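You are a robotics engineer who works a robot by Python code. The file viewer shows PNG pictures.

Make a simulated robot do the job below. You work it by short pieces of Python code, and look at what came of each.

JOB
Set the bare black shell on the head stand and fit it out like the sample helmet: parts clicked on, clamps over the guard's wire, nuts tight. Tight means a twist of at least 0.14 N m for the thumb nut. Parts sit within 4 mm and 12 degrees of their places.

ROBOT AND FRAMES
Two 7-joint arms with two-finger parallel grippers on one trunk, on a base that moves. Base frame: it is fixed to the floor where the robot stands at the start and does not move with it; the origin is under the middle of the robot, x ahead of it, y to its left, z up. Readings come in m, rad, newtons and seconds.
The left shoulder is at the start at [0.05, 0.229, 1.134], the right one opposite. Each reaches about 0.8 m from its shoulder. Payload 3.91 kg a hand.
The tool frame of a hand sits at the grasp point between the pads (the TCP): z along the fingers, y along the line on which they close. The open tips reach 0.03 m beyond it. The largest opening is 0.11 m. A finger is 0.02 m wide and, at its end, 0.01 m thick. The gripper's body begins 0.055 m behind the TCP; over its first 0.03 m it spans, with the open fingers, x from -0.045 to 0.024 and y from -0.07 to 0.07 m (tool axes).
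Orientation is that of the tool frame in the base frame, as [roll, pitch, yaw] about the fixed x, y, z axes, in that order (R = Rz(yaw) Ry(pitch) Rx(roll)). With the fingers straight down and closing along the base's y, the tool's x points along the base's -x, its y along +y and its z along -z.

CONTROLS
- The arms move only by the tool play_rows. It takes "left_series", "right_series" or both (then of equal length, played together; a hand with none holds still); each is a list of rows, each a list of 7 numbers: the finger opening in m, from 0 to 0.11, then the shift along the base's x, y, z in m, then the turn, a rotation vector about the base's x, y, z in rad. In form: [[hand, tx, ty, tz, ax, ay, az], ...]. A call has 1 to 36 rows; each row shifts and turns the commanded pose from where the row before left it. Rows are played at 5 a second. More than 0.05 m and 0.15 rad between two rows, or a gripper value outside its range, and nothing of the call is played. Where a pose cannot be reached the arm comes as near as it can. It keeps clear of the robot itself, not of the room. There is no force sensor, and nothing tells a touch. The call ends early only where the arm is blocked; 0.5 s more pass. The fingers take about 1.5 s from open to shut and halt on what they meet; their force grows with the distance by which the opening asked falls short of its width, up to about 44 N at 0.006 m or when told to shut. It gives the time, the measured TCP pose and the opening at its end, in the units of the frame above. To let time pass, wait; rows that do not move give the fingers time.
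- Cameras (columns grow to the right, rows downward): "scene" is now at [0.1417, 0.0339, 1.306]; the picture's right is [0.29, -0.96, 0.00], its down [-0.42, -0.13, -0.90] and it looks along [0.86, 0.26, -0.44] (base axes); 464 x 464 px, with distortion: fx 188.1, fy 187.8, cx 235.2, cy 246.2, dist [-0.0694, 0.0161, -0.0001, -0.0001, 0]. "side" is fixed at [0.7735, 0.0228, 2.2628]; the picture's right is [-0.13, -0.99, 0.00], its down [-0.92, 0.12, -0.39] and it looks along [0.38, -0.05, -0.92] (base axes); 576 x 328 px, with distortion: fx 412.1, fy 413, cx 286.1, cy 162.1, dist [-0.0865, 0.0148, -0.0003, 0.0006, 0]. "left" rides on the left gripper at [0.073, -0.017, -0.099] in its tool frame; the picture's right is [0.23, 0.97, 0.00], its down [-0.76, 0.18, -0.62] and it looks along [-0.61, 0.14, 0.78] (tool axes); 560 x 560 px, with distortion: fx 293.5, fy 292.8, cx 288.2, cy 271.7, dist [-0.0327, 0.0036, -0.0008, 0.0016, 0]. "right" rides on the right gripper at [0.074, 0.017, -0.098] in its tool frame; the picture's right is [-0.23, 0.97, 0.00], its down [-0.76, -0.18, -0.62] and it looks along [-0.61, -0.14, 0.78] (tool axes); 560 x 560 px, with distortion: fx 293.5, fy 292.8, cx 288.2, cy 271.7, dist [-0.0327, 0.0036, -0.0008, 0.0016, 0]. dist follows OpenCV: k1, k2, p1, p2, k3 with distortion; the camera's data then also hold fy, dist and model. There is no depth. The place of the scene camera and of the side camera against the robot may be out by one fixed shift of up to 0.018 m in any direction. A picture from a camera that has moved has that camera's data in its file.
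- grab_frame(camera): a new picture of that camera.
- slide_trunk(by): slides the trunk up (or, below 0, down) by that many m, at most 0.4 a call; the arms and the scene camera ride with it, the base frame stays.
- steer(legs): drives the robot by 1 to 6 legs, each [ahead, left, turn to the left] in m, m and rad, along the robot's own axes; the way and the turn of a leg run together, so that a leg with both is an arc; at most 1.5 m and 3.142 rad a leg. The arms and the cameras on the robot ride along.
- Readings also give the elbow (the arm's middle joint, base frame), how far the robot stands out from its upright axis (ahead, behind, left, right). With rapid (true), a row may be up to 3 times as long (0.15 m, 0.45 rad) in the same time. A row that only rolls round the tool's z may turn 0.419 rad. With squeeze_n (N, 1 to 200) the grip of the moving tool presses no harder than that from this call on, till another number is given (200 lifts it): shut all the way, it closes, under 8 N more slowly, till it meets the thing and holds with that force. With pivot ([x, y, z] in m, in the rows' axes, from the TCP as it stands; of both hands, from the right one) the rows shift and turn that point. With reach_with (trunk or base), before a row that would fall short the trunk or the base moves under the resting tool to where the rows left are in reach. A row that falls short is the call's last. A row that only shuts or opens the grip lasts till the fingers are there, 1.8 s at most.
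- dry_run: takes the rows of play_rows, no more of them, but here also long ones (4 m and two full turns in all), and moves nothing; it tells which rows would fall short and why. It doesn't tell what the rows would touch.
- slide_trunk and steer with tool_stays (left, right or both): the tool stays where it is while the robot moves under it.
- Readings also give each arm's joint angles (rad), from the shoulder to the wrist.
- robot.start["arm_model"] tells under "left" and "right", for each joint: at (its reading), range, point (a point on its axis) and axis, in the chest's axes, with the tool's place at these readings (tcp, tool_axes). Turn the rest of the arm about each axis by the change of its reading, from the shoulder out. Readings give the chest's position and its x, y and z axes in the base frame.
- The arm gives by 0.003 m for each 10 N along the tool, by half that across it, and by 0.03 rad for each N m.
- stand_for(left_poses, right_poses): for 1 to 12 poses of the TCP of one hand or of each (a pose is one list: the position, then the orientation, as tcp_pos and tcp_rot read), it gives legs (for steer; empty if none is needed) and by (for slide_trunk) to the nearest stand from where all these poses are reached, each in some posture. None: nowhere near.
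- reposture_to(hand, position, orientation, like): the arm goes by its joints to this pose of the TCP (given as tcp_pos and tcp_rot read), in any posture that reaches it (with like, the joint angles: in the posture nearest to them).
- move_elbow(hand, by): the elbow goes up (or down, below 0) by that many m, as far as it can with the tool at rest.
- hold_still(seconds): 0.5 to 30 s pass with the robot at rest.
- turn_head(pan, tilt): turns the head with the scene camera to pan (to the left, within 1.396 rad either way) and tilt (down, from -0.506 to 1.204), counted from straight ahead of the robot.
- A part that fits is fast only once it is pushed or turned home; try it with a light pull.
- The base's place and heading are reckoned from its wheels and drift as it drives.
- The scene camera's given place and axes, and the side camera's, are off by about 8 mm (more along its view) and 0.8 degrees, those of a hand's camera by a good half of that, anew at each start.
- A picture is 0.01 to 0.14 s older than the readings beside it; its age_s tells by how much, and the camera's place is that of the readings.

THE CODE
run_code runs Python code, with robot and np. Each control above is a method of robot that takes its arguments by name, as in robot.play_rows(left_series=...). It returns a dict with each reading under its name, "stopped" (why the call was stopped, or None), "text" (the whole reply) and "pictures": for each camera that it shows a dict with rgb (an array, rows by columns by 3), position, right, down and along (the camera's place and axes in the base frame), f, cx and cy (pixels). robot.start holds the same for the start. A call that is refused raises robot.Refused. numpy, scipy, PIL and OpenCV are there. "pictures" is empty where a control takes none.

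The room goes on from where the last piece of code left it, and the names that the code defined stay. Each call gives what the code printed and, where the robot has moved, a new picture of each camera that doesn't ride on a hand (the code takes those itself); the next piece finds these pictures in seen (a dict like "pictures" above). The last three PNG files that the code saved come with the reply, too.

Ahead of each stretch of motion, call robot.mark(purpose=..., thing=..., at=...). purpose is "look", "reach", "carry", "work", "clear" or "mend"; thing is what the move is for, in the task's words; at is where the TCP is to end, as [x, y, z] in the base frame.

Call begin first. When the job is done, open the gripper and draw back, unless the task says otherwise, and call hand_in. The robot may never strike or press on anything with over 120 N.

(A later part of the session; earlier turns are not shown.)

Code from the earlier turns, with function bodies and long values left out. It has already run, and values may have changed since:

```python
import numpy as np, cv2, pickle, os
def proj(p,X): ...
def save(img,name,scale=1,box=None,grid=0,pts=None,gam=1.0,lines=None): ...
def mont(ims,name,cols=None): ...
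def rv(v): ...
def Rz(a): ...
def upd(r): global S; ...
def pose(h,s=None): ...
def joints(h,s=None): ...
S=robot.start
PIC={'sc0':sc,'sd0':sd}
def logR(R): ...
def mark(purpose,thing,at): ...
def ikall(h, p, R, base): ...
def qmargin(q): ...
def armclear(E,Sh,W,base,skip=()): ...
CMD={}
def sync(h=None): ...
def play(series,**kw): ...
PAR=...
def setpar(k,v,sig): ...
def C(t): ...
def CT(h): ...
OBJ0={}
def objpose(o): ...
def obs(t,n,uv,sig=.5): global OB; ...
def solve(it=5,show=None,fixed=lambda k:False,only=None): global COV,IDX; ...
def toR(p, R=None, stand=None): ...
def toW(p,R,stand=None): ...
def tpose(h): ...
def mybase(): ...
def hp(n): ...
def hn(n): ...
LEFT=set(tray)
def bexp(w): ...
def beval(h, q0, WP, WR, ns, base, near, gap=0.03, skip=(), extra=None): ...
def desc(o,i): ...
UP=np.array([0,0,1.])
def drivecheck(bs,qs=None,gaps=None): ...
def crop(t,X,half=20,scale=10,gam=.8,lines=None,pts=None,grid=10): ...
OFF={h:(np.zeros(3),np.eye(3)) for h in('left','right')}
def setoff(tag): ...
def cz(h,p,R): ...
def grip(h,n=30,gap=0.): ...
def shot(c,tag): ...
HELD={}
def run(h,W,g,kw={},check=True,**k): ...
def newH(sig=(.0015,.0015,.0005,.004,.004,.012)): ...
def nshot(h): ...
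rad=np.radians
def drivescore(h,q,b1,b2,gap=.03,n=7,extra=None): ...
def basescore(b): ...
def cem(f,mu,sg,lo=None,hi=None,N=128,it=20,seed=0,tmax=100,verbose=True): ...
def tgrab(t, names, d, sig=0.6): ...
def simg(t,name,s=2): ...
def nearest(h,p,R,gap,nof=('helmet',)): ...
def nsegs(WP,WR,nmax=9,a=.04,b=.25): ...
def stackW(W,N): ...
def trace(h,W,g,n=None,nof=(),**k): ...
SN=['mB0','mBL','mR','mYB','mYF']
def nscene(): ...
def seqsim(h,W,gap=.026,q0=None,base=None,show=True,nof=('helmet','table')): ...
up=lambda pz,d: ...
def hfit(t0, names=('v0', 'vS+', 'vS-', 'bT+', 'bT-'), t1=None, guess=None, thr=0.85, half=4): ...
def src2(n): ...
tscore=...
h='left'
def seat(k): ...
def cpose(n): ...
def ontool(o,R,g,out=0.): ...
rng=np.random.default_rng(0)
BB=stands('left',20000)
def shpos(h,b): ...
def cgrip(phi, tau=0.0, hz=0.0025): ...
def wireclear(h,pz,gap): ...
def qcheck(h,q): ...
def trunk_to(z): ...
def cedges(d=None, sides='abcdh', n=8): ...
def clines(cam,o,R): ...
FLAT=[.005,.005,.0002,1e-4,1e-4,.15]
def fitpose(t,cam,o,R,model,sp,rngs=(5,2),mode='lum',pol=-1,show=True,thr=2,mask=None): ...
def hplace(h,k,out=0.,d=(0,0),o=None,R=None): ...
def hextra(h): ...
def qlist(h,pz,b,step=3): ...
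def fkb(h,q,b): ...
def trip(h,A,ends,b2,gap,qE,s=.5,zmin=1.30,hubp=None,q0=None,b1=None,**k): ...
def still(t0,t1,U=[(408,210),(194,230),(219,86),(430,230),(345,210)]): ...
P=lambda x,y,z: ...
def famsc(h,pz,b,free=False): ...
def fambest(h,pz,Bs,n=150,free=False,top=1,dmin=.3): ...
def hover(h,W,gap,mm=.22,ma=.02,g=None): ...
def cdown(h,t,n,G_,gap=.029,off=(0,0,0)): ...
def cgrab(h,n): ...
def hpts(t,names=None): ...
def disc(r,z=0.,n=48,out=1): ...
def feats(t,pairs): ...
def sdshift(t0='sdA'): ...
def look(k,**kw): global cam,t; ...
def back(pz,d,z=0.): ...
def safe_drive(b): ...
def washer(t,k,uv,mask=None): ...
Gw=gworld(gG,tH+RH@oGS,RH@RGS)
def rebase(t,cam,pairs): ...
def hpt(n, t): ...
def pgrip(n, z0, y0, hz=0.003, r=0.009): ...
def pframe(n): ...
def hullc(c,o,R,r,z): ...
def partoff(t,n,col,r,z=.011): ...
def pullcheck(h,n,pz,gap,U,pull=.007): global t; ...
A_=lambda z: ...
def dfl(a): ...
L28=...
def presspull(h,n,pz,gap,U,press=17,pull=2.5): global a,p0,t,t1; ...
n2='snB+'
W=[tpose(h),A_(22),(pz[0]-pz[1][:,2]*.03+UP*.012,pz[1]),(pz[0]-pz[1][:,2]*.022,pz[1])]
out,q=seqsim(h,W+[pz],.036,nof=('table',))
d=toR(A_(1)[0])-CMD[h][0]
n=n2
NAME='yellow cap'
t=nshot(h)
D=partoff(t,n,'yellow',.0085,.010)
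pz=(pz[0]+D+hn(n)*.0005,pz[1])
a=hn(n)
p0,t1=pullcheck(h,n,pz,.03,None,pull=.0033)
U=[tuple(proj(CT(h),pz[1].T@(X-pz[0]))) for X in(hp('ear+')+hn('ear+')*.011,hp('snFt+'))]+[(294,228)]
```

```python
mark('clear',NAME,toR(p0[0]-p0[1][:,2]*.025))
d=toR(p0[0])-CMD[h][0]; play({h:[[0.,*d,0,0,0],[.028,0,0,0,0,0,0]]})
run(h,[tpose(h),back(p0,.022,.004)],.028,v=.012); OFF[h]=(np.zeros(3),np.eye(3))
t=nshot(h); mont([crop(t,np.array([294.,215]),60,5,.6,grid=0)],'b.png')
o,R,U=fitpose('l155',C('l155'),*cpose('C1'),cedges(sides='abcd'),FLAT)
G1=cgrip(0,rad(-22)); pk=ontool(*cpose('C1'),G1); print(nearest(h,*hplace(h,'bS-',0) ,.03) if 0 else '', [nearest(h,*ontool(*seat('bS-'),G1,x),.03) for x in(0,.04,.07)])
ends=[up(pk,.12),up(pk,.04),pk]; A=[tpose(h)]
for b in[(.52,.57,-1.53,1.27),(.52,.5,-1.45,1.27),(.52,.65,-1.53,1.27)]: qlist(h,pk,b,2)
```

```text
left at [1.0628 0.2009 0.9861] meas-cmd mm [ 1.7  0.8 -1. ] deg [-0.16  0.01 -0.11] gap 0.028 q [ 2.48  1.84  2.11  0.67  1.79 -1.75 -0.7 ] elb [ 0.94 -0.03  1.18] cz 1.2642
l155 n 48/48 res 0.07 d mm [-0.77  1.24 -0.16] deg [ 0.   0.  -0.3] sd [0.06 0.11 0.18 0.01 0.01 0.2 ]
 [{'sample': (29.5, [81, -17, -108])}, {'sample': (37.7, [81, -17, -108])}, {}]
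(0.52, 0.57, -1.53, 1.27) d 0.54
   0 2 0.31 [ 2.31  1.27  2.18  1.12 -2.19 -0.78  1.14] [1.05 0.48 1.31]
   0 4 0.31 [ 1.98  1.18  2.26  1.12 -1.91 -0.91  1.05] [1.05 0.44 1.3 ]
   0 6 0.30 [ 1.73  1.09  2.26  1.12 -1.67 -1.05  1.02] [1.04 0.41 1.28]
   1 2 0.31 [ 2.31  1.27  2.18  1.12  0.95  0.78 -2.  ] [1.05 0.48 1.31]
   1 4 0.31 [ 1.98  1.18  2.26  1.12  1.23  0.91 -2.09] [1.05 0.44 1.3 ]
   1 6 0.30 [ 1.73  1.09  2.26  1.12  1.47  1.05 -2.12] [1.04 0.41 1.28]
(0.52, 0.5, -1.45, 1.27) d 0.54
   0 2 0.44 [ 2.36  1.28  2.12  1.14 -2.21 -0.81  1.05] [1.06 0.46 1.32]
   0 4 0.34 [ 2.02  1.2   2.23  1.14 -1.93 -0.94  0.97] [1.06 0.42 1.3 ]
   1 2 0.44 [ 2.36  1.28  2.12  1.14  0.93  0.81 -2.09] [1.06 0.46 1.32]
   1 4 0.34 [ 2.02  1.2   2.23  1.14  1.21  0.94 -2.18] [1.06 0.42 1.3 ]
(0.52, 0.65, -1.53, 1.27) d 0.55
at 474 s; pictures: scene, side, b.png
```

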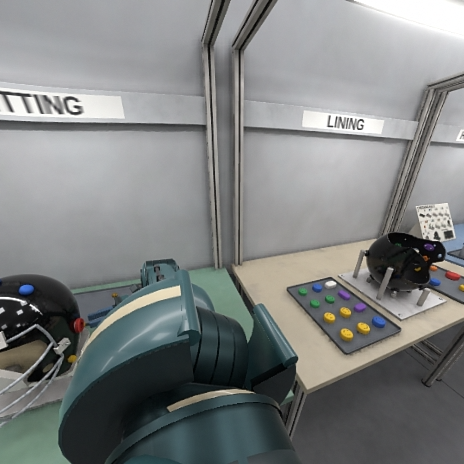

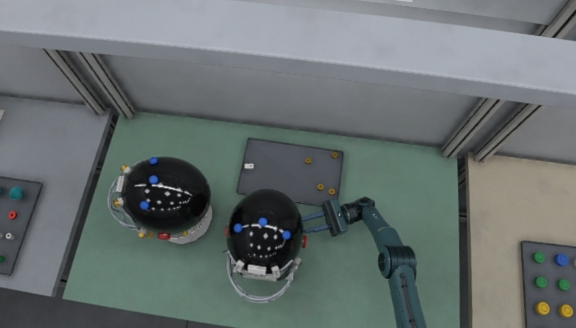

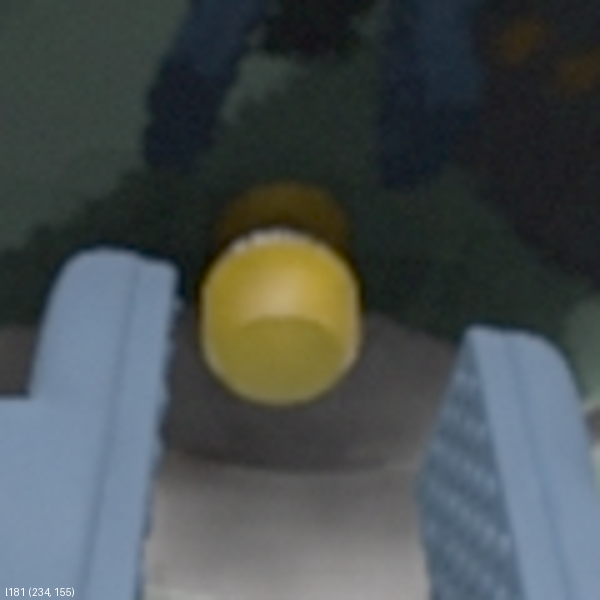

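```python
A=[tpose(h),back(tpose(h),.015,.035)]
R1=[trip(h,A,ends,(.515,.5,-1.45,1.27),.03,[2.36,1.28,2.12,1.14,.93,.81,-2.09],s,hubp=(1.13,.0,1.2),it=45,seed=sd,tmax=30,sgs=1.,el=1.6,wd=.1,arm=1.3,m=1.2) for sd,s in enumerate([.4,.7])]
HELD[h]=(-G1[1].T@G1[0],G1[1].T); k='bS-'
for b in[(.15,.75,-1.5,1.27),(.2,.95,-1.5,1.27),(.15,.6,-1.4,1.15),(.2,.8,-1.2,1.15)]: qlist(h,hplace(h,k,.02),b,4)
```

```text
cem 45 its best 0.623
m 1.25 arm 2.19 self 6.89 body 6.00 fing 2.58 err 1.48 el 1.28 rows 10 q [ 2.59  0.62  1.56  1.72  2.   -0.56 -1.51]
m 1.22 arm 1.32 self 6.80 body 2.56 fing 4.21 err 1.05 el 2.24 rows 19 q [ 2.59  1.36  1.71  1.15  1.12  0.92 -2.22]
[0.8 1.  1.  1.  1. ] b2 [ 0.529  0.489 -1.568  1.27 ] drive 0.54 hub [1.162 0.039 1.234] -> [1.27  0.573 1.239]
cem 45 its best 0.621
m 1.91 arm 2.19 self 6.94 body 5.50 fing 2.31 err 1.19 el 1.28 rows 18 q [ 2.39  0.64  1.16  1.75  1.39  0.81 -1.64]
m 1.20 arm 1.30 self 7.02 body 2.99 fing 4.07 err 1.49 el 2.14 rows 11 q [ 2.58  1.36  1.76  1.11  1.05  0.92 -2.21]
[0.8 1.  1.  1.  1. ] b2 [ 0.523  0.455 -1.503  1.27 ] drive 0.52 hub [1.154 0.011 1.232] -> [1.251 0.558 1.237]
(0.15, 0.75, -1.5, 1.27) d 0.47
   0 24 0.31 [ 0.1   0.29  1.23  1.51  1.2  -0.6  -2.69] [0.49 0.69 0.98]
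   0 28 0.58 [-0.23  0.45  0.96  1.51  1.33 -0.25 -2.43] [0.53 0.78 1.  ]
   0 32 0.60 [-0.55  0.69  0.75  1.51 -1.28 -0.12  0.56] [0.58 0.84 1.07]
   0 44 0.85 [ 0.15  1.72 -1.27  1.51 -0.85 -1.1   1.43] [0.69 0.74 1.3 ]
   1 16 0.47 [ 0.82  0.26  1.83  1.51 -2.39  1.2  -0.06] [0.5  0.51 1.07]
   1 20 0.62 [ 0.46  0.22  1.53  1.51 -2.15  0.92  0.21] [0.48 0.59 1.  ]
   1 24 0.69 [ 0.1   0.29  1.23  1.51 -1.94  0.6   0.45] [0.49 0.69 0.98]
   1 28 0.86 [-0.23  0.45  0.96  1.51 -1.81  0.25  0.72] [0.53 0.78 1.  ]
   1 32 0.42 [-0.55  0.69  0.75  1.51  1.87  0.12 -2.58] [0.58 0.84 1.07]
   1 44 0.57 [ 0.15  1.72 -1.27  1.51  2.3   1.1  -1.71] [0.69 0.74 1.3 ]
(0.2, 0.95, -1.5, 1.27) d 0.52
   0 12 0.37 [ 1.19  0.1   1.9   1.26  0.65 -0.86  2.64] [0.5  0.64 1.15]
   0 24 0.73 [ 0.35  0.33  0.72  1.26  0.48 -0.19 -2.04] [0.55 0.81 1.  ]
   0 28 0.99 [ 0.18  0.59  0.37  1.26 -0.72 -0.24 -0.4 ] [0.61 0.87 1.02]
   0 32 1.23 [ 0.11  0.89 -0.01  1.26 -0.89 -0.47  0.23] [0.67 0.89 1.08]
   0 36 1.23 [ 0.28  1.18 -0.59  1.26 -0.78 -0.71  0.61] [0.72 0.88 1.15]
   0 40 0.70 [ 1.17  1.29 -1.86  1.26 -0.59 -0.91  0.94] [0.73 0.84 1.22]
   1 12 0.37 [ 1.19  0.1   1.9   1.26 -2.49  0.86 -0.51] [0.5  0.64 1.15]
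   1 16 0.46 [ 0.89  0.06  1.49  1.26 -2.32  0.64 -0.17] [0.49 0.68 1.08]
   1 20 0.54 [ 0.6   0.14  1.09  1.26 -2.25  0.4   0.24] [0.51 0.74 1.02]
   1 36 0.47 [ 0.28  1.18 -0.59  1.26  2.36  0.71 -2.54] [0.72 0.88 1.15]
   1 40 0.31 [ 1.17  1.29 -1.86  1.26  2.55  0.91 -2.2 ] [0.73 0.84 1.22]
(0.15, 0.6, -1.4, 1.15) d 0.41
   0 0 0.38 [-0.16  2.18 -1.37  1.8  -0.9  -1.34  1.86] [0.65 0.61 1.31]
   0 4 0.38 [ 2.35  0.85  1.93  1.8  -0.6  -1.63  2.16] [0.65 0.49 1.28]
   0 20 0.39 [ 0.48  0.39  1.62  1.8   0.88 -1.37 -2.61] [0.54 0.49 0.9 ]
   0 24 0.63 [ 0.05  0.4   1.45  1.8   1.11 -1.02 -2.37] [0.53 0.6  0.87]
   0 28 0.71 [-0.39  0.48  1.3   1.8   1.29 -0.63 -2.16] [0.53 0.71 0.9 ]
   0 32 0.31 [-0.84  0.61  1.2   1.8   1.4  -0.22 -1.94] [0.54 0.8  0.98]
   0 40 0.33 [ 1.25  2.23 -1.87  1.8  -1.3  -0.6   1.42] [0.61 0.8  1.2 ]
   0 44 0.41 [ 0.56  2.15 -1.65  1.8  -1.12 -0.99  1.62] [0.64 0.72 1.28]
   1 0 0.38 [-0.16  2.18 -1.37  1.8   2.24  1.34 -1.28] [0.65 0.61 1.31]
   1 4 0.32 [ 2.35  0.85  1.93  1.8   2.54  1.63 -0.98] [0.65 0.49 1.28]
   1 20 0.60 [ 0.48  0.39  1.62  1.8  -2.26  1.37  0.53] [0.54 0.49 0.9 ]
   1 24 0.71 [ 0.05  0.4   1.45  1.8  -2.03  1.02  0.77] [0.53 0.6  0.87]
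   1 28 0.71 [-0.39  0.48  1.3   1.8  -1.85  0.63  0.98] [0.53 0.71 0.9 ]
   1 32 0.31 [-0.84  0.61  1.2   1.8  -1.74  0.22  1.2 ] [0.54 0.8  0.98]
   1 40 0.33 [ 1.25  2.23 -1.87  1.8   1.84  0.6  -1.72] [0.61 0.8  1.2 ]
   1 44 0.41 [ 0.56  2.15 -1.65  1.8   2.02  0.99 -1.52] [0.64 0.72 1.28]
(0.2, 0.8, -1.2, 1.15) d 0.43
   0 8 0.31 [ 1.76 -0.09  2.14  1.73  0.12 -1.23  2.53] [0.53 0.55 1.2 ]
   0 20 0.37 [ 0.64 -0.03  0.9   1.73  0.48 -0.82 -2.44] [0.51 0.66 0.91]
   0 24 0.61 [ 0.38  0.26  0.58  1.73  0.4  -0.64 -1.89] [0.56 0.75 0.88]
   0 28 0.38 [ 0.2   0.61  0.3   1.73  0.13 -0.53 -1.18] [0.63 0.84 0.91]
   0 32 0.65 [ 0.11  1.    0.02  1.73 -0.22 -0.55 -0.38] [0.69 0.9  0.99]
   0 36 0.79 [ 0.43  1.38 -0.64  1.73 -0.44 -0.69  0.29] [0.73 0.9  1.09]
   0 44 0.32 [-0.78  2.25 -0.1   1.73 -0.4  -1.04  1.25] [0.71 0.79 1.27]
at 474 s; pictures: none, as the robot has not moved
```

```python
BW=BB[(BB[:,2]<-1.1)&(BB[:,3]>1.05)&(basescore(BB)>1)&(BB[:,1]>.45)&(BB[:,0]<.4)]; print(len(BW))
def fam2(h,pz,b,free=False,q1min=1.9):
    r=ikall(h,pz[0],pz[1],np.array(b))
    if r is None: return [(-1,None)]*2
    q,E,Sh,W,d=r; m=qmargin(q); c,s=armclear(E,Sh,W,np.array(b),()); sc=np.minimum(m[...,:6 if free else 7].min(-1),np.minimum(c*10,s*10+.15)[None]); sc=np.where((q[...,0]>q1min)&(q[...,2]>.8)&(q[...,1]<1.4),sc,-1)
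    return [(sc[i].max(),q[i,sc[i].argmax()]) for i in(0,1)]
pz=hplace(h,k,.02); Sh=shpos(h,BW); d=np.linalg.norm(Sh-(pz[0]-.19*pz[1][:,2]),axis=1); Bs=BW[(d>.3)&(d<.58)]; Bs=Bs[rng.permutation(len(Bs))[:900]]
r=[fam2(h,pz,b) for b in Bs]
for br in(0,1):
    for j in np.argsort([-x[br][0] for x in r])[:5]: print(br,'%.2f'%r[j][br][0],r[j][br][1].round(2),Bs[j].round(2))
```

```text
6168
0 0.66 [ 2.31  0.82  1.81  1.7  -0.25 -1.3   2.31] [ 0.18  0.88 -1.87  1.11]
0 0.65 [ 2.28  0.6   1.89  1.8  -0.34 -1.35  2.35] [ 0.16  0.79 -1.62  1.08]
0 0.65 [ 2.29  0.49  1.9   1.86 -0.3  -1.29  2.35] [ 0.18  0.82 -1.63  1.06]
0 0.65 [ 2.28  0.58  1.9   1.73 -0.27 -1.19  2.35] [ 0.17  0.87 -1.71  1.07]
0 0.64 [ 2.33  1.09  1.92  1.46 -0.28 -1.26  2.18] [ 0.14  0.88 -1.89  1.18]
1 0.57 [ 2.37  1.1   1.99  1.14  2.26  1.39 -0.73] [ 0.03  0.45 -1.21  1.14]
1 0.55 [ 2.38  0.88  2.01  1.22  2.3   1.28 -0.67] [ 0.03  0.52 -1.2   1.07]
1 0.55 [ 2.38  0.91  2.01  1.14  2.29  1.23 -0.62] [ 0.01  0.53 -1.21  1.06]
1 0.54 [ 2.36  0.97  2.02  1.12  2.32  1.22 -0.66] [ 0.01  0.55 -1.26  1.09]
1 0.52 [ 2.37  0.83  2.04  1.49  2.33  1.45 -0.85] [ 0.08  0.49 -1.14  1.11]
at 474 s; pictures: none, as the robot has not moved
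```

```python
PL=R1[1]
e2=[hplace(h,k,.07,(.035,0)),hplace(h,k,.04,(.02,0)),hplace(h,k,0)]; A2=[pk,up(pk,.05),up(pk,.12)]
R2=[]
for sd,(b2,qE,s) in enumerate([((.06,.5,-1.2,1.14),[2.37,.9,2.0,1.3,2.3,1.35,-.75],.6),((.16,.85,-1.7,1.12),[2.31,.75,1.85,1.7,-.27,-1.3,2.3],.6)]):
    R2.append(trip(h,A2,e2,b2,.018,qE,s,hubp=(1.2,.45,1.32),q0=PL['qe'],b1=PL['b2'],extra=hextra(h),it=50,seed=sd,tmax=40,fing=.5,arm=1.1,m=1.15,wd=.1))
```

```text
cem 50 its best 0.837
m 1.15 arm 1.32 self 5.08 body 3.24 fing 2.57 err 1.50 el 2.27 rows 11 q [ 2.61  0.23  1.35  1.86  1.34  1.66 -1.06]
m 1.15 arm 4.47 self 4.87 body 3.50 fing 0.65 err 1.49 el 4.22 rows 9 q [ 2.57  0.74  2.22  1.94  2.31  1.44 -1.29]
[1. 1. 1. 1. 1.] b2 [ 0.195  0.516 -1.088  1.14 ] drive 0.44 hub [1.124 0.279 1.323] -> [0.817 0.597 1.193]
cem 50 its best 0.821
m 1.16 arm 1.32 self 5.50 body 3.24 fing 3.75 err 1.50 el 2.27 rows 14 q [ 2.59  0.32  1.18  1.75  1.46  1.56 -0.71]
m 1.16 arm 4.47 self 5.21 body 3.80 fing 0.65 err 1.49 el 3.95 rows 9 q [ 2.57  0.76  2.02  1.83  2.51  1.38 -1.13]
[1. 1. 1. 1. 1.] b2 [ 0.159  0.65  -1.405  1.12 ] drive 0.44 hub [1.188 0.34  1.348] -> [0.832 0.6   1.198]
at 474 s; pictures: none, as the robot has not moved
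```

```python
trace(h,PL['W1'],.03,n=5)
mark('reach','clamp',toR(pk[0]))
run(h,PL['W1'],.03); qcheck(h,PL['q']); b2=PL['b2'].copy(); b2[0]=min(b2[0],.518); drivecheck([b2])
t=safe_drive(b2); save(PIC[t],'b.png',2,pts=[proj(C(t),PAR['p',n]) for n in sorted(LEFT)])
```

```text
0 [1.069 0.179 1.009] {'helmet': (18.8, [-10, 15, 30])}
1 [1.077 0.169 1.032] {'helmet': (28.5, [10, -26, 30])}
2 [1.082 0.164 1.045] {'helmet': (34.6, [10, -26, 30])}
3 [1.088 0.158 1.058] {'helmet': (38.5, [10, -26, 30])}
4 [1.094 0.152 1.071] {}
left at [1.1498 0.0239 1.2315] meas-cmd mm [ 0.9  1.7 -0. ] deg [-0.1   0.15 -0.07] gap 0.0301 q [ 2.78  0.52  1.23  1.74  0.92  0.5  -1.41] elb [ 0.81 -0.16  1.5 ] cz 1.2621
q diff [ 0.39 -0.12  0.08 -0.01 -0.48 -0.31  0.23] margin 0.19
wheel-leg 0.221  edge 0.021 | left hand 0.075 helmet arm 0.138 end [1.25 0.56 1.23] | right hand 0.155 sample arm 0.138 end [ 0.44 -0.06  1.32]
drive clearance 0.072
legs [[-0.49   0.113  0.071]] base [ 0.5161  0.4669 -1.4837  1.2612] stand 22 t 482.0
l182
at 482 s; pictures: scene, side, b.png
```

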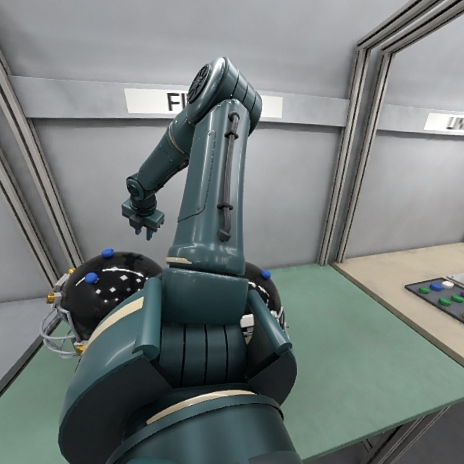

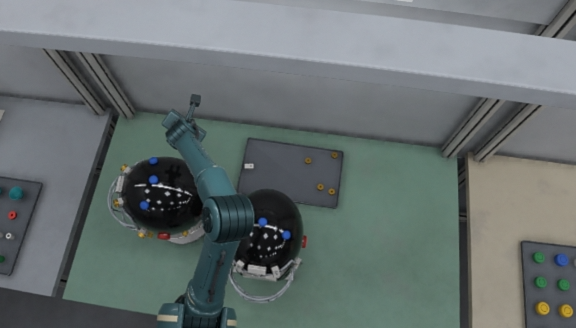

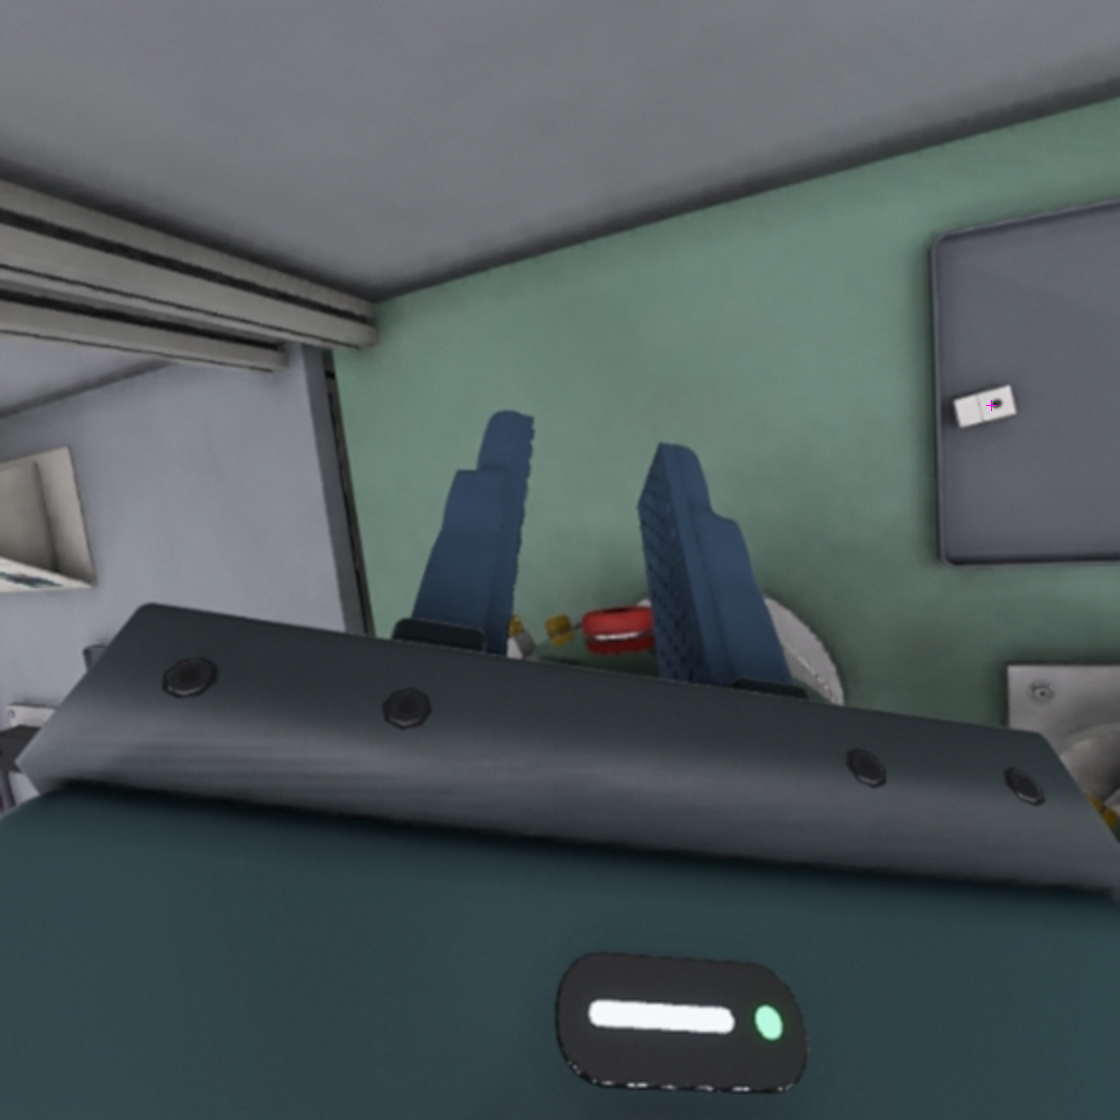

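```python
tgrab(t,['C1'],np.array([-3.5,0.]))
W=[tpose(h),PL['W2'][1],up(pk,.12),up(pk,.035)]
out,q=seqsim(h,W+[pk],.03); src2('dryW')
```

```text
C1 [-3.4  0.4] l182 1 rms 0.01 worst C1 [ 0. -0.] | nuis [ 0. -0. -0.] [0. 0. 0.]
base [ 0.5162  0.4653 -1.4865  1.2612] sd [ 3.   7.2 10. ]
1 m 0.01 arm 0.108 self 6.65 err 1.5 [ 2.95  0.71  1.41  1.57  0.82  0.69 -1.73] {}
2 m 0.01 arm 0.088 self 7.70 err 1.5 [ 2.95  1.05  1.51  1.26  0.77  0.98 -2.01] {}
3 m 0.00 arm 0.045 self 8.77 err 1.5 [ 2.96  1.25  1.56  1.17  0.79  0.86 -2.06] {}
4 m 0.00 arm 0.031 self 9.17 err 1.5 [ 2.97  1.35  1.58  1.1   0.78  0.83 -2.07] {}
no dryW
at 482 s; pictures: none, as the robot has not moved
```

```python
L28+='''
def optpath(h,A,ends,gap,nv=2,q0=None,base=None,N=160,it=40,seed=0,sgs=1.,extra=None,tmax=30,x0=None,qend=None,**tk):
    q0=joints(h) if q0 is None else q0; b=mybase() if base is None else np.array(base); dR=logR(ends[0][1]@A[-1][1].T)
    def f(X,ret=False):
        n=len(X); V=[(A[-1][0]+(ends[0][0]-A[-1][0])*(i+1)/(nv+1)+X[:,6*i:6*i+3],bexp(X[:,6*i+3:6*i+6])@(rv(dR*(i+1)/(nv+1))@A[-1][1])) for i in range(nv)]
        W=stackW(list(A)+V+list(ends),n); s,o=beval(h,q0,*W,nsegs(*W),b,[0,W[0].shape[1]-1],gap,(),extra); s=tscore(o,**tk)
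        if qend is not None: s=np.minimum(s,qend(o['Q'][:,-1]))
        if ret: print('%.2f'%s[0],desc(o,0)); return list(zip(W[0][0],W[1][0])),o['Q'][0,-1],s[0]
        return s-.008*o['rows']
    x,_=cem(f,np.zeros(6*nv) if x0 is None else x0,np.tile([.025]*3+[.2]*3,nv)*sgs,N=N,it=it,seed=seed,tmax=tmax,verbose=False); return f(x[None],True)
'''
exec(L28); open('lib28.py','w').write(L28)
for sd in(0,1): Wx,qx,sx=optpath(h,[tpose(h)],ends,.03,seed=sd,sgs=1.3,arm=1.2,m=1.1); print([(w[0].round(2).tolist(),w[1][:,2].round(2).tolist()) for w in Wx[1:3]])
r=ikall(h,*tpose(h),mybase()); 
for j in range(0,12): print(j,r[0][1,j].round(2),r[1][j].round(3))
print(joints(h).round(2),S[h+'_elbow'] if h+'_elbow' in S else [k_ for k_ in S])
```

```text
1.00 m 1.13 arm 1.31 self 6.76 body 1.52 fing 2.64 err 1.37 el 2.12 rows 13 q [ 2.56  1.33  1.82  1.1   0.99  0.9  -2.15]
[([1.22, 0.55, 1.18], [0.36, -0.35, -0.87]), ([1.24, 0.48, 1.11], [0.17, -0.21, -0.96])]
1.00 m 1.10 arm 1.31 self 6.80 body 2.02 fing 3.53 err 1.37 el 2.12 rows 13 q [ 2.57  1.33  1.82  1.1   0.98  0.9  -2.15]
[([1.24, 0.56, 1.18], [0.36, -0.33, -0.87]), ([1.26, 0.5, 1.14], [0.24, -0.2, -0.95])]
0 [ 0.07  2.73 -1.75  1.75 -0.32  0.36 -0.44] [0.887 0.47  1.537]
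1 [ 3.11  0.43  1.35  1.75  0.03  0.35 -0.73] [0.895 0.442 1.535]
2 [ 3.    0.45  1.31  1.75  0.38  0.37 -1.01] [0.903 0.415 1.53 ]
3 [ 2.9   0.48  1.27  1.75  0.68  0.42 -1.24] [0.913 0.389 1.521]
4 [ 2.79  0.51  1.23  1.75  0.9   0.49 -1.41] [0.923 0.365 1.509]
5 [ 2.68  0.54  1.2   1.75  1.08  0.58 -1.52] [0.934 0.343 1.493]
6 [ 2.57  0.58  1.17  1.75  1.22  0.67 -1.59] [0.944 0.323 1.475]
7 [ 2.46  0.62  1.15  1.75  1.34  0.77 -1.63] [0.955 0.306 1.454]
8 [ 2.35  0.66  1.13  1.75  1.44  0.87 -1.66] [0.966 0.293 1.431]
9 [ 2.23  0.71  1.12  1.75  1.52  0.97 -1.67] [0.977 0.282 1.406]
10 [ 2.12  0.75  1.11  1.75  1.61  1.07 -1.67] [0.987 0.275 1.38 ]
11 [ 1.99  0.79  1.11  1.75  1.68  1.18 -1.66] [0.997 0.272 1.353]
[ 2.78  0.52  1.23  1.74  0.92  0.5  -1.41] [0.9835, 0.1285, 1.5036]
at 482 s; pictures: none, as the robot has not moved
```

```python
t=hover(h,Wx[:3]+[up(pk,.12),up(pk,.035)],.03,mm=.1); simg(t,'a.png')
out,q=seqsim(h,[tpose(h),pk],.03)
```

```text
1 m 0.00 arm 0.088 self 6.60 err 1.5 [ 2.96  0.77  1.04  1.54  1.18  1.15 -2.14] {'sample': (28.0, [-24, 61, -55])}
2 m 0.09 arm 0.109 self 7.68 err 1.5 [ 2.71  0.81  1.3   1.47  1.08  1.07 -1.97] {'sample': (37.3, [-24, 61, -55])}
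3 m 0.25 arm 0.090 self 7.89 err 1.5 [ 2.71  1.06  1.56  1.26  0.99  1.08 -2.11] {}
4 m 0.26 arm 0.051 self 8.77 err 1.5 [ 2.69  1.25  1.69  1.17  0.97  0.93 -2.14] {}
Traceback (most recent call last):
  File "code497", line 1, in <module>
    t=hover(h,Wx[:3]+[up(pk,.12),up(pk,.035)],.03,mm=.1); simg(t,'a.png')
Exception: not run
at 482 s; pictures: none, as the robot has not moved
```

```python
upd(robot.move_elbow(hand=h,by=-.05)); print(joints(h).round(2), (toW(*pose(h))[0]-tpose(h)[0]).round(4)); sync()
t=hover(h,[tpose(h),PL['W2'][1],up(pk,.12),up(pk,.035)],.03,mm=.2); simg(t,'a.png')
out,q=seqsim(h,[tpose(h),pk],.03)
```

```text
[ 2.47  0.63  1.16  1.74  1.32  0.76 -1.62] [ 0.0003 -0.0004 -0.0001]
1 m 0.36 arm 0.108 self 6.87 err 1.5 [ 2.61  0.75  1.37  1.57  1.23  0.92 -1.92] {}
2 m 0.32 arm 0.089 self 7.73 err 1.5 [ 2.65  1.06  1.57  1.26  1.04  1.1  -2.13] {}
3 m 0.33 arm 0.040 self 8.77 err 1.5 [ 2.61  1.24  1.72  1.17  1.01  0.95 -2.15] {}
left at [1.2678 0.4455 0.954 ] meas-cmd mm [-0.6 -0.1 -0.1] deg [-0.38  0.19  0.41] gap 0.0301 q [ 2.62  1.26  1.72  1.14  1.    0.96 -2.13] elb [1.05 0.43 1.33] cz 1.2614
q diff [ 0.    0.01 -0.   -0.02 -0.01  0.01  0.02] margin 0.35
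l183
1 m 0.35 arm 0.033 self 9.16 err 1.5 [ 2.61  1.34  1.8   1.1   0.96  0.89 -2.14] {}
at 486 s; pictures: scene, side, a.png
```

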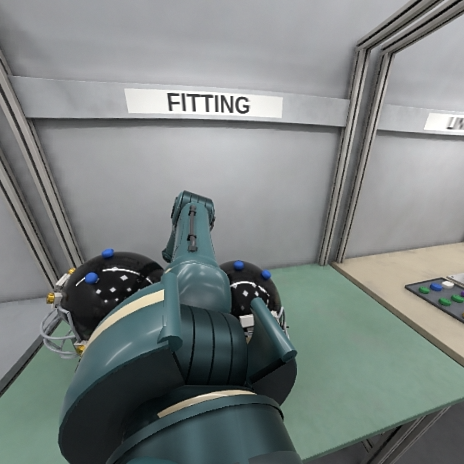

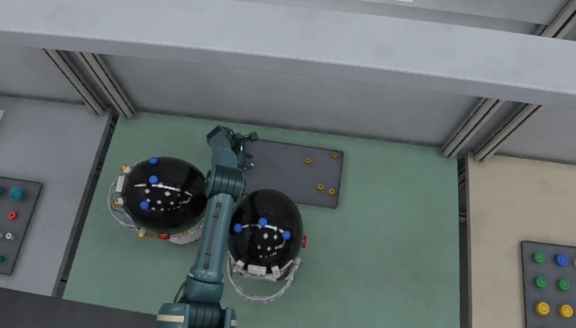

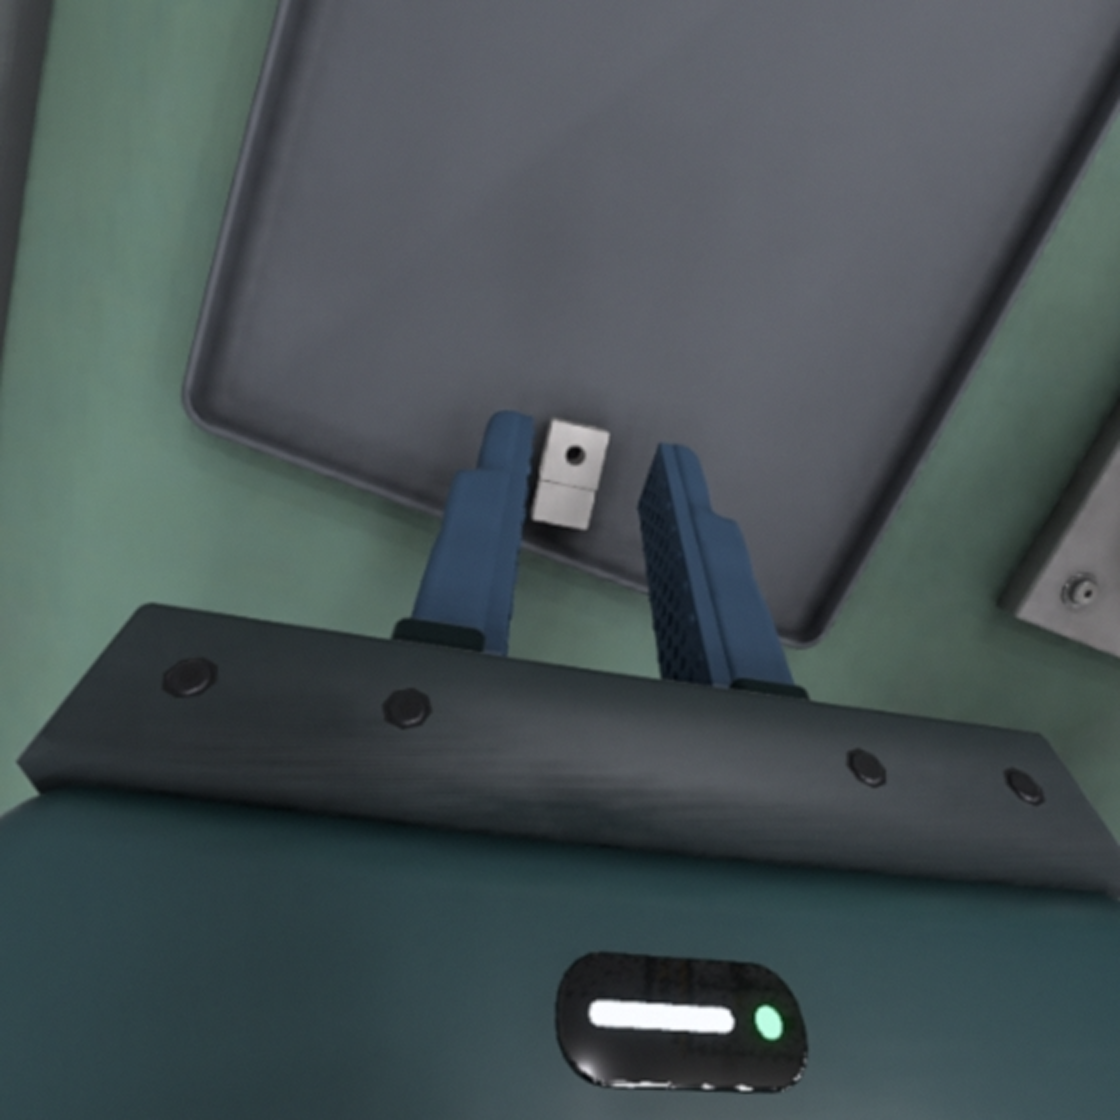

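```python
tgrab(t,['C1'],np.array([-1.,0]))
t=cdown(h,t,'C1',G1)
e=HELD[h][0]+G1[1].T@G1[0]
if np.abs(e).max()<.003: t=cgrab(h,'C1')
```

```text
C1 [ 0.9 -1.9] l183 1 rms 0.08 worst C1 [-0.   0.1] | nuis [-0.1  0.3  0. ] [-0.01 -0.01 -0.  ]
base [ 0.5164  0.4659 -1.4858  1.2614] sd [ 2.7  7.1 10. ]
l183 n 48/48 res 0.13 d mm [ 0.3  -0.08  0.02] deg [ 0.   0.  -0.7] sd [0.05 0.04 0.18 0.01 0.01 0.19]
offset cmd-true mm [ 0.8 -0.7 -0.5] deg [ 0.33 -0.21 -0.34]
left at [1.269  0.4427 0.9187] meas-cmd mm [-0.1 -1.6  0.2] deg [-0.25  0.09  0.13] gap 0.0301 q [ 2.6   1.35  1.81  1.07  0.94  0.9  -2.13] elb [1.05 0.45 1.3 ] cz 1.2614
l184 n 48/48 res 0.15 d mm [-0.11 -0.45 -1.42] deg [-0.  -0.  -0.2] sd [0.07 0.05 0.25 0.01 0.01 0.17]
clamp in tool [-8.2  0.1 34.6] want [-6.   0.  34.3]
gap 0.0169
l185 n 30/48 res 0.18 d mm [-0.04 -0.24  0.18] deg [-0.  -0.2  0.2] sd [0.1  0.09 0.32 0.28 0.27 0.18]
[-8.08 -0.24 34.4 ] [[-0.926  0.003  0.377]
 [ 0.004  1.     0.   ]
 [-0.377  0.001 -0.926]]
at 488 s; pictures: scene, side, a.png
```

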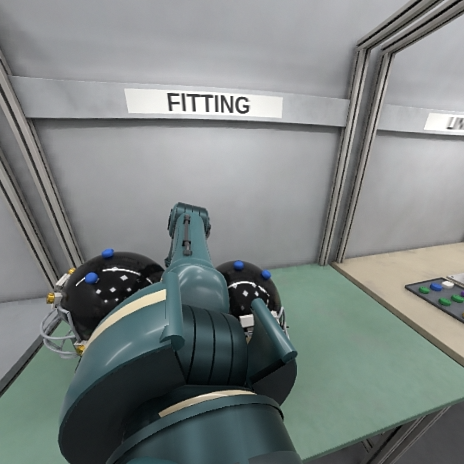

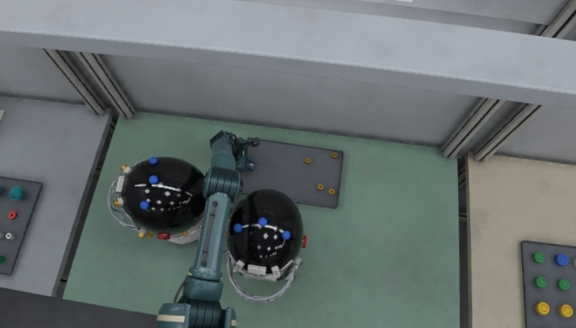

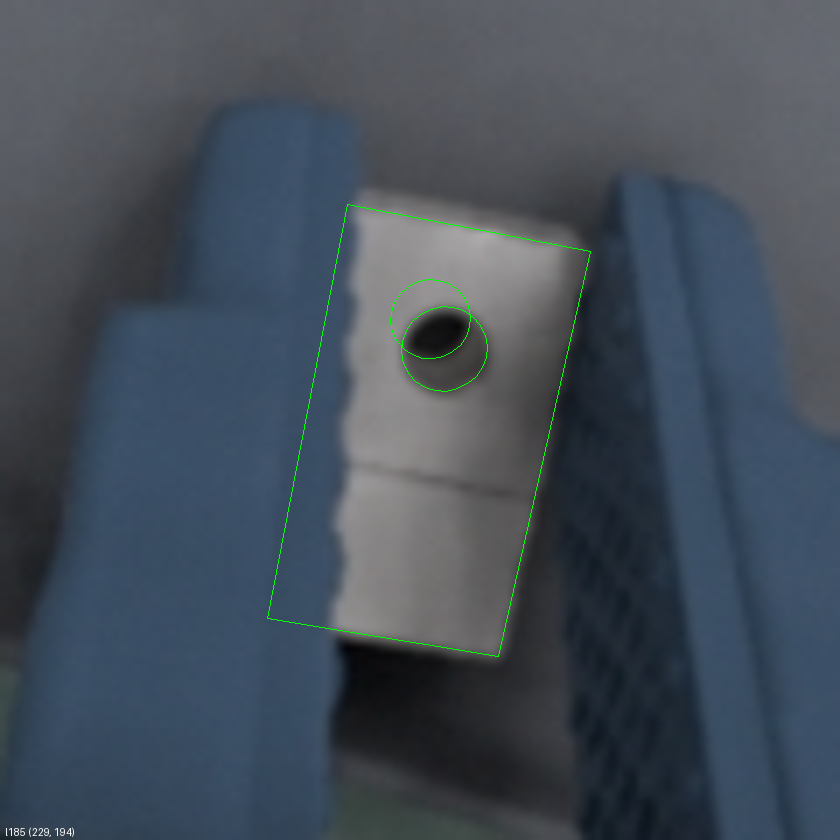

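```python
OFF[h]=(np.zeros(3),np.eye(3)); k='bS-'
for d in[(.016,0),(.018,.003)]:
    pz=hplace(h,k,.04,d); print(d,proj(CT(h),pz[1].T@(hp(k)-pz[0])).round(),proj(CT(h),pz[1].T@(hp('bSt-')-pz[0])).round(),wireclear(h,pz,.018),nearest(h,*pz,.018))
print(wireclear(h,hplace(h,k,0),.018),nearest(h,*hplace(h,k,0),.018))
ends=[hplace(h,k,.07,(.035,0)),hplace(h,k,.04,(.018,.002)),hplace(h,k,0)]; a0=tpose(h); A=[a0,up(a0,.05),up(a0,.12)]
R2=[]
for sd,(b2,qE,s) in enumerate([((.1,.5,-1.15,1.14),[2.37,.9,2.0,1.5,2.3,1.35,-.9],.6),((.1,.55,-1.25,1.1),[2.37,.8,2.0,1.5,2.3,1.3,-.9],.6),((.1,.45,-1.15,1.2),[2.37,1.,2.0,1.5,2.3,1.3,-.9],.6)]):
    R2.append(trip(h,A,ends,b2,.018,qE,s,hubp=(1.18,.33,1.33),extra=hextra(h),it=50,seed=sd,tmax=30,fing=.5,arm=1.1,m=1.45,wd=.05))
```

```text
(0.016, 0) [290. 204.] [293. 207.] 0.03306066988741496 {}
(0.018, 0.003) [286. 200.] [288. 202.] 0.03234612997380273 {}
0.008163955340141688 {'sample': (28.1, [81, -17, -108])}
cem 50 its best 0.804
m 1.40 arm 1.51 self 4.42 body 3.27 fing 2.39 err 1.49 el 2.23 rows 14 q [ 2.53  0.11  1.41  1.75  1.28  1.55 -0.55]
m 1.43 arm 4.47 self 4.42 body 3.61 fing 0.58 err 1.45 el 3.28 rows 10 q [ 2.46  0.88  2.14  1.56  2.33  1.35 -1.04]
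[0.97 0.99 1.   1.   1.  ] b2 [ 0.105  0.535 -1.207  1.14 ] drive 0.49 hub [1.126 0.257 1.338] -> [0.749 0.503 1.216]
cem 50 its best 0.814
m 1.40 arm 1.51 self 4.47 body 3.15 fing 2.19 err 1.49 el 2.23 rows 13 q [ 2.54  0.12  1.49  1.8   1.25  1.52 -0.67]
m 1.45 arm 4.47 self 4.17 body 3.61 fing 0.58 err 1.48 el 3.80 rows 10 q [ 2.49  0.66  2.12  1.77  2.4   1.38 -1.04]
[0.97 1.   1.   1.   1.  ] b2 [ 0.143  0.555 -1.174  1.1  ] drive 0.46 hub [1.113 0.247 1.307] -> [0.778 0.53  1.146]
cem 50 its best 0.796
m 1.40 arm 1.51 self 5.03 body 3.27 fing 3.52 err 1.48 el 2.23 rows 13 q [ 2.46  0.24  1.32  1.62  1.1   1.52 -0.62]
m 1.41 arm 4.47 self 4.74 body 3.61 fing 0.58 err 1.48 el 2.48 rows 13 q [ 2.5   1.21  2.14  1.24  2.12  1.32 -1.  ]
[0.97 0.97 1.   1.   1.  ] b2 [ 0.071  0.462 -1.207  1.2  ] drive 0.52 hub [1.161 0.319 1.316] -> [0.731 0.497 1.255]
at 488 s; pictures: none, as the robot has not moved
```

```python
PL=R2[1]; trace(h,PL['W1'],.018,nof=('table',))
mark('carry','clamp',toR(ends[-1][0]))
run(h,PL['W1'],0.); qcheck(h,PL['q']); print('gap',S[h+'_finger_gap']); drivecheck([PL['b2']])
t=safe_drive(PL['b2']); ts=nscene(); save(PIC[t],'a.png',2,pts=hpts(t)+[proj(C(t),PAR['p',n]) for n in SN]); save(PIC[ts],'b.png',2,pts=[proj(C(ts),PAR['p',n]) for n in SN])
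```

```text
0 [1.271 0.433 0.943] {}
1 [1.271 0.433 0.988] {}
2 [1.269 0.431 1.033] {}
3 [1.258 0.417 1.062] {}
4 [1.247 0.403 1.083] {}
5 [1.236 0.388 1.104] {}
6 [1.225 0.374 1.124] {}
7 [1.212 0.359 1.147] {}
8 [1.195 0.338 1.176] {}
9 [1.175 0.316 1.209] {}
10 [1.154 0.293 1.242] {}
11 [1.134 0.27  1.274] {}
12 [1.12  0.254 1.297] {}
13 [1.113 0.247 1.307] {}
left at [1.1091 0.2577 1.308 ] meas-cmd mm [-0.8 -1.9  1. ] deg [-0.24  0.14 -0.02] gap 0.0169 q [ 2.54  0.13  1.49  1.79  1.25  1.52 -0.66] elb [0.81 0.29 1.52] cz 1.2614
q diff [-0.    0.01  0.   -0.01  0.   -0.    0.01] margin 0.43
gap 0.0169
wheel-leg 0.575  edge 0.020 | left hand 0.065 helmet arm 0.138 end [0.78 0.53 1.31] | right hand 0.155 sample arm 0.138 end [0.24 0.05 1.32]
drive clearance 0.058
legs [[-0.176 -0.343  0.302]] base [ 0.1315  0.5616 -1.179   1.2622] stand 23 t 495.4
l186
at 495 s; pictures: scene, side, a.png, b.png
```

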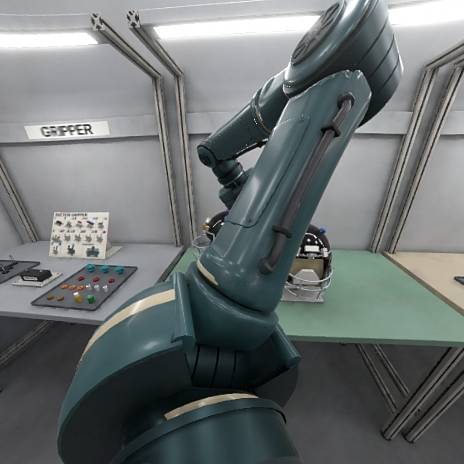

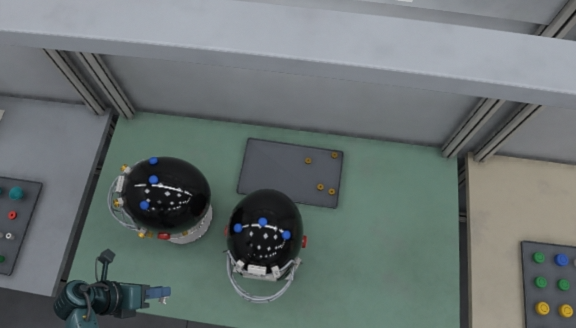

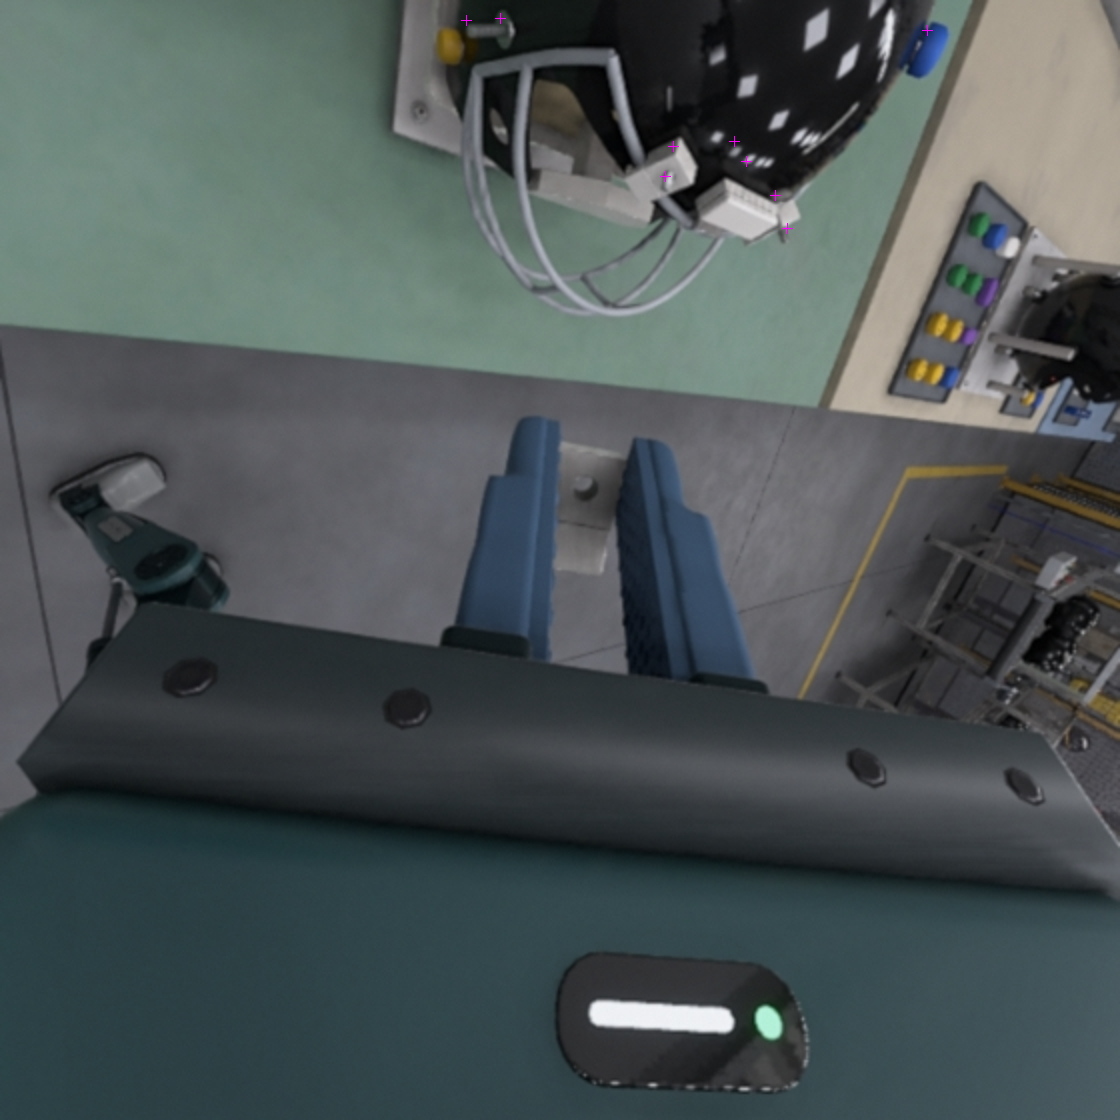

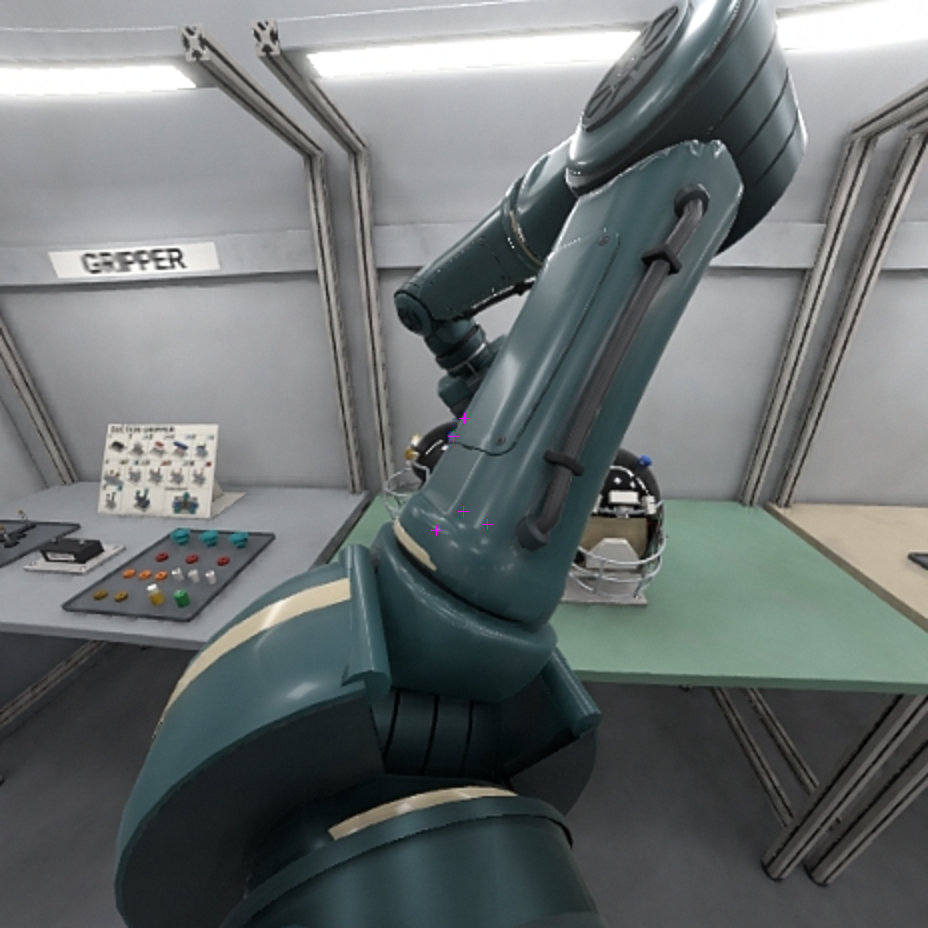

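```python
mont([crop(t,np.array(u,float),18,11,.7,pts=hpts(t)) for u in[(244,18),(334,90),(392,114)]],'a.png'); hfit('sd15')
```

```text
v0 [ 1.3 -2. ] 0.98 vS+ [ 0.7 -2.4] 0.95 vS- [ 2.9 -2. ] 0.96 bT+ [0.7 0.9] 0.73 bT- [11.3 -3.2] 0.74 -> [ 1.6 -2.4] yaw -1.0
at 495 s; pictures: a.png
```

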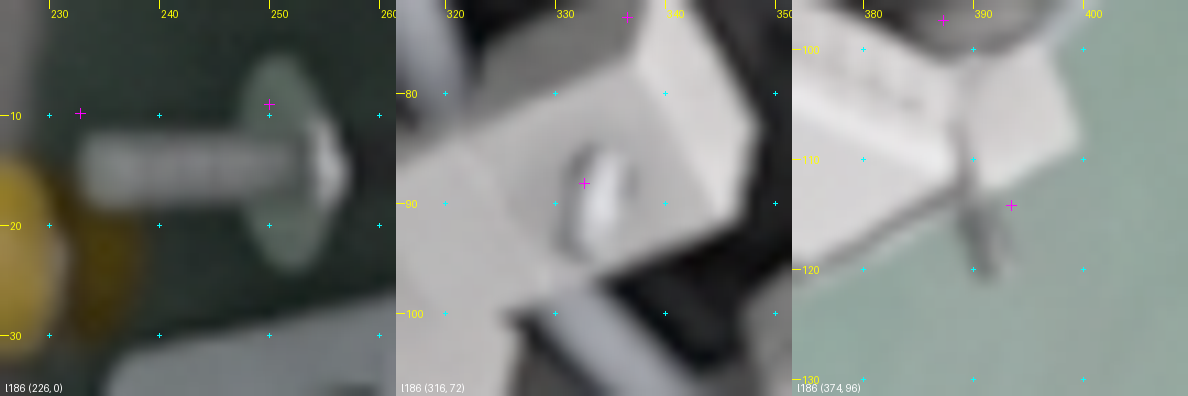

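```python
L28+='''
def sideH(sig=(.001,.001,.0005,.004,.004,.012)):
    x=hfit('sd15',names=('v0','vS+','vS-')); newH(sig); v=PAR['obj','H'].copy(); v[:3]=[.9943+x[0],.3272+x[1],1.0747]; R=Rz(np.pi+rad(.55)+x[2]+rad(.5)); v[3:]=logR(R@OBJ0['H'].T); setpar(('obj','H'),v,sig)
def hstate(): print('H',objpose('H')[0],np.degrees(logR(objpose('H')[1]@Rz(np.pi))).round(2),'base',mybase())
'''
exec(L28); open('lib28.py','w').write(L28)
sideH()
for n,u in {'bS-':(251.6,14.3),'bSt-':(234.3,15.2),'bTt-':(333.3,92.8),'bTt+':(392.3,119.8)}.items(): obs(t,'H:'+n,u,.5)
solve(4,show=(t,)); hstate()
b=mybase(); b[3]=1.10; q=joints(h); print('trunk down clearance',drivescore(h,q[None],mybase()[None],b[None],.018,5,hextra(h))*.04,drivescore('right',joints('right')[None],mybase()[None],b[None],.057,5)*.04)
ends=[hplace(h,k,.07,(.035,0)),hplace(h,k,.04,(.018,.002)),hplace(h,k,0)]
Wx,qx,sx=optpath(h,[fkb(h,q,b)],ends,.018,nv=1,base=b,extra=hextra(h),fing=.5,m=1.3)
assert sx>.9
trunk_to(1.10); t=hover(h,[tpose(h)]+Wx[1:-1],.018,g=0.); save(PIC[t],'a.png',2,pts=hpts(t))
mont([crop(t,proj(C(t),hp(k))+[0,15],45,10,.8,lines=clines(CT(h),*HELD[h]),pts=hpts(t))],'b.png')
```

```text
v0 [ 1.3 -2. ] 0.99 vS+ [ 0.8 -2.4] 0.95 vS- [ 2.9 -2.1] 0.96 -> [ 1.7 -2.4] yaw -1.0
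l186 4 rms 0.41 worst H:bTt- [-0.4  0.5] | nuis [ 0.1  0.  -0.1] [0.03 0.02 0.03]
H [0.9959 0.3248 1.0747] [ 0.03  0.12 -0.15] base [ 0.1355  0.5594 -1.1744  1.2622]
trunk down clearance [0.1301] [0.138]
0.89 m 1.23 arm 4.50 self 4.49 body 3.35 fing 0.39 err 1.48 el 3.69 rows 10 q [ 2.54  0.7   2.15  1.72  2.35  1.31 -1.06]
Traceback (most recent call last):
  File "code503", line 13, in <module>
    assert sx>.9
           ^^^^^
AssertionError
at 495 s; pictures: none, as the robot has not moved
```

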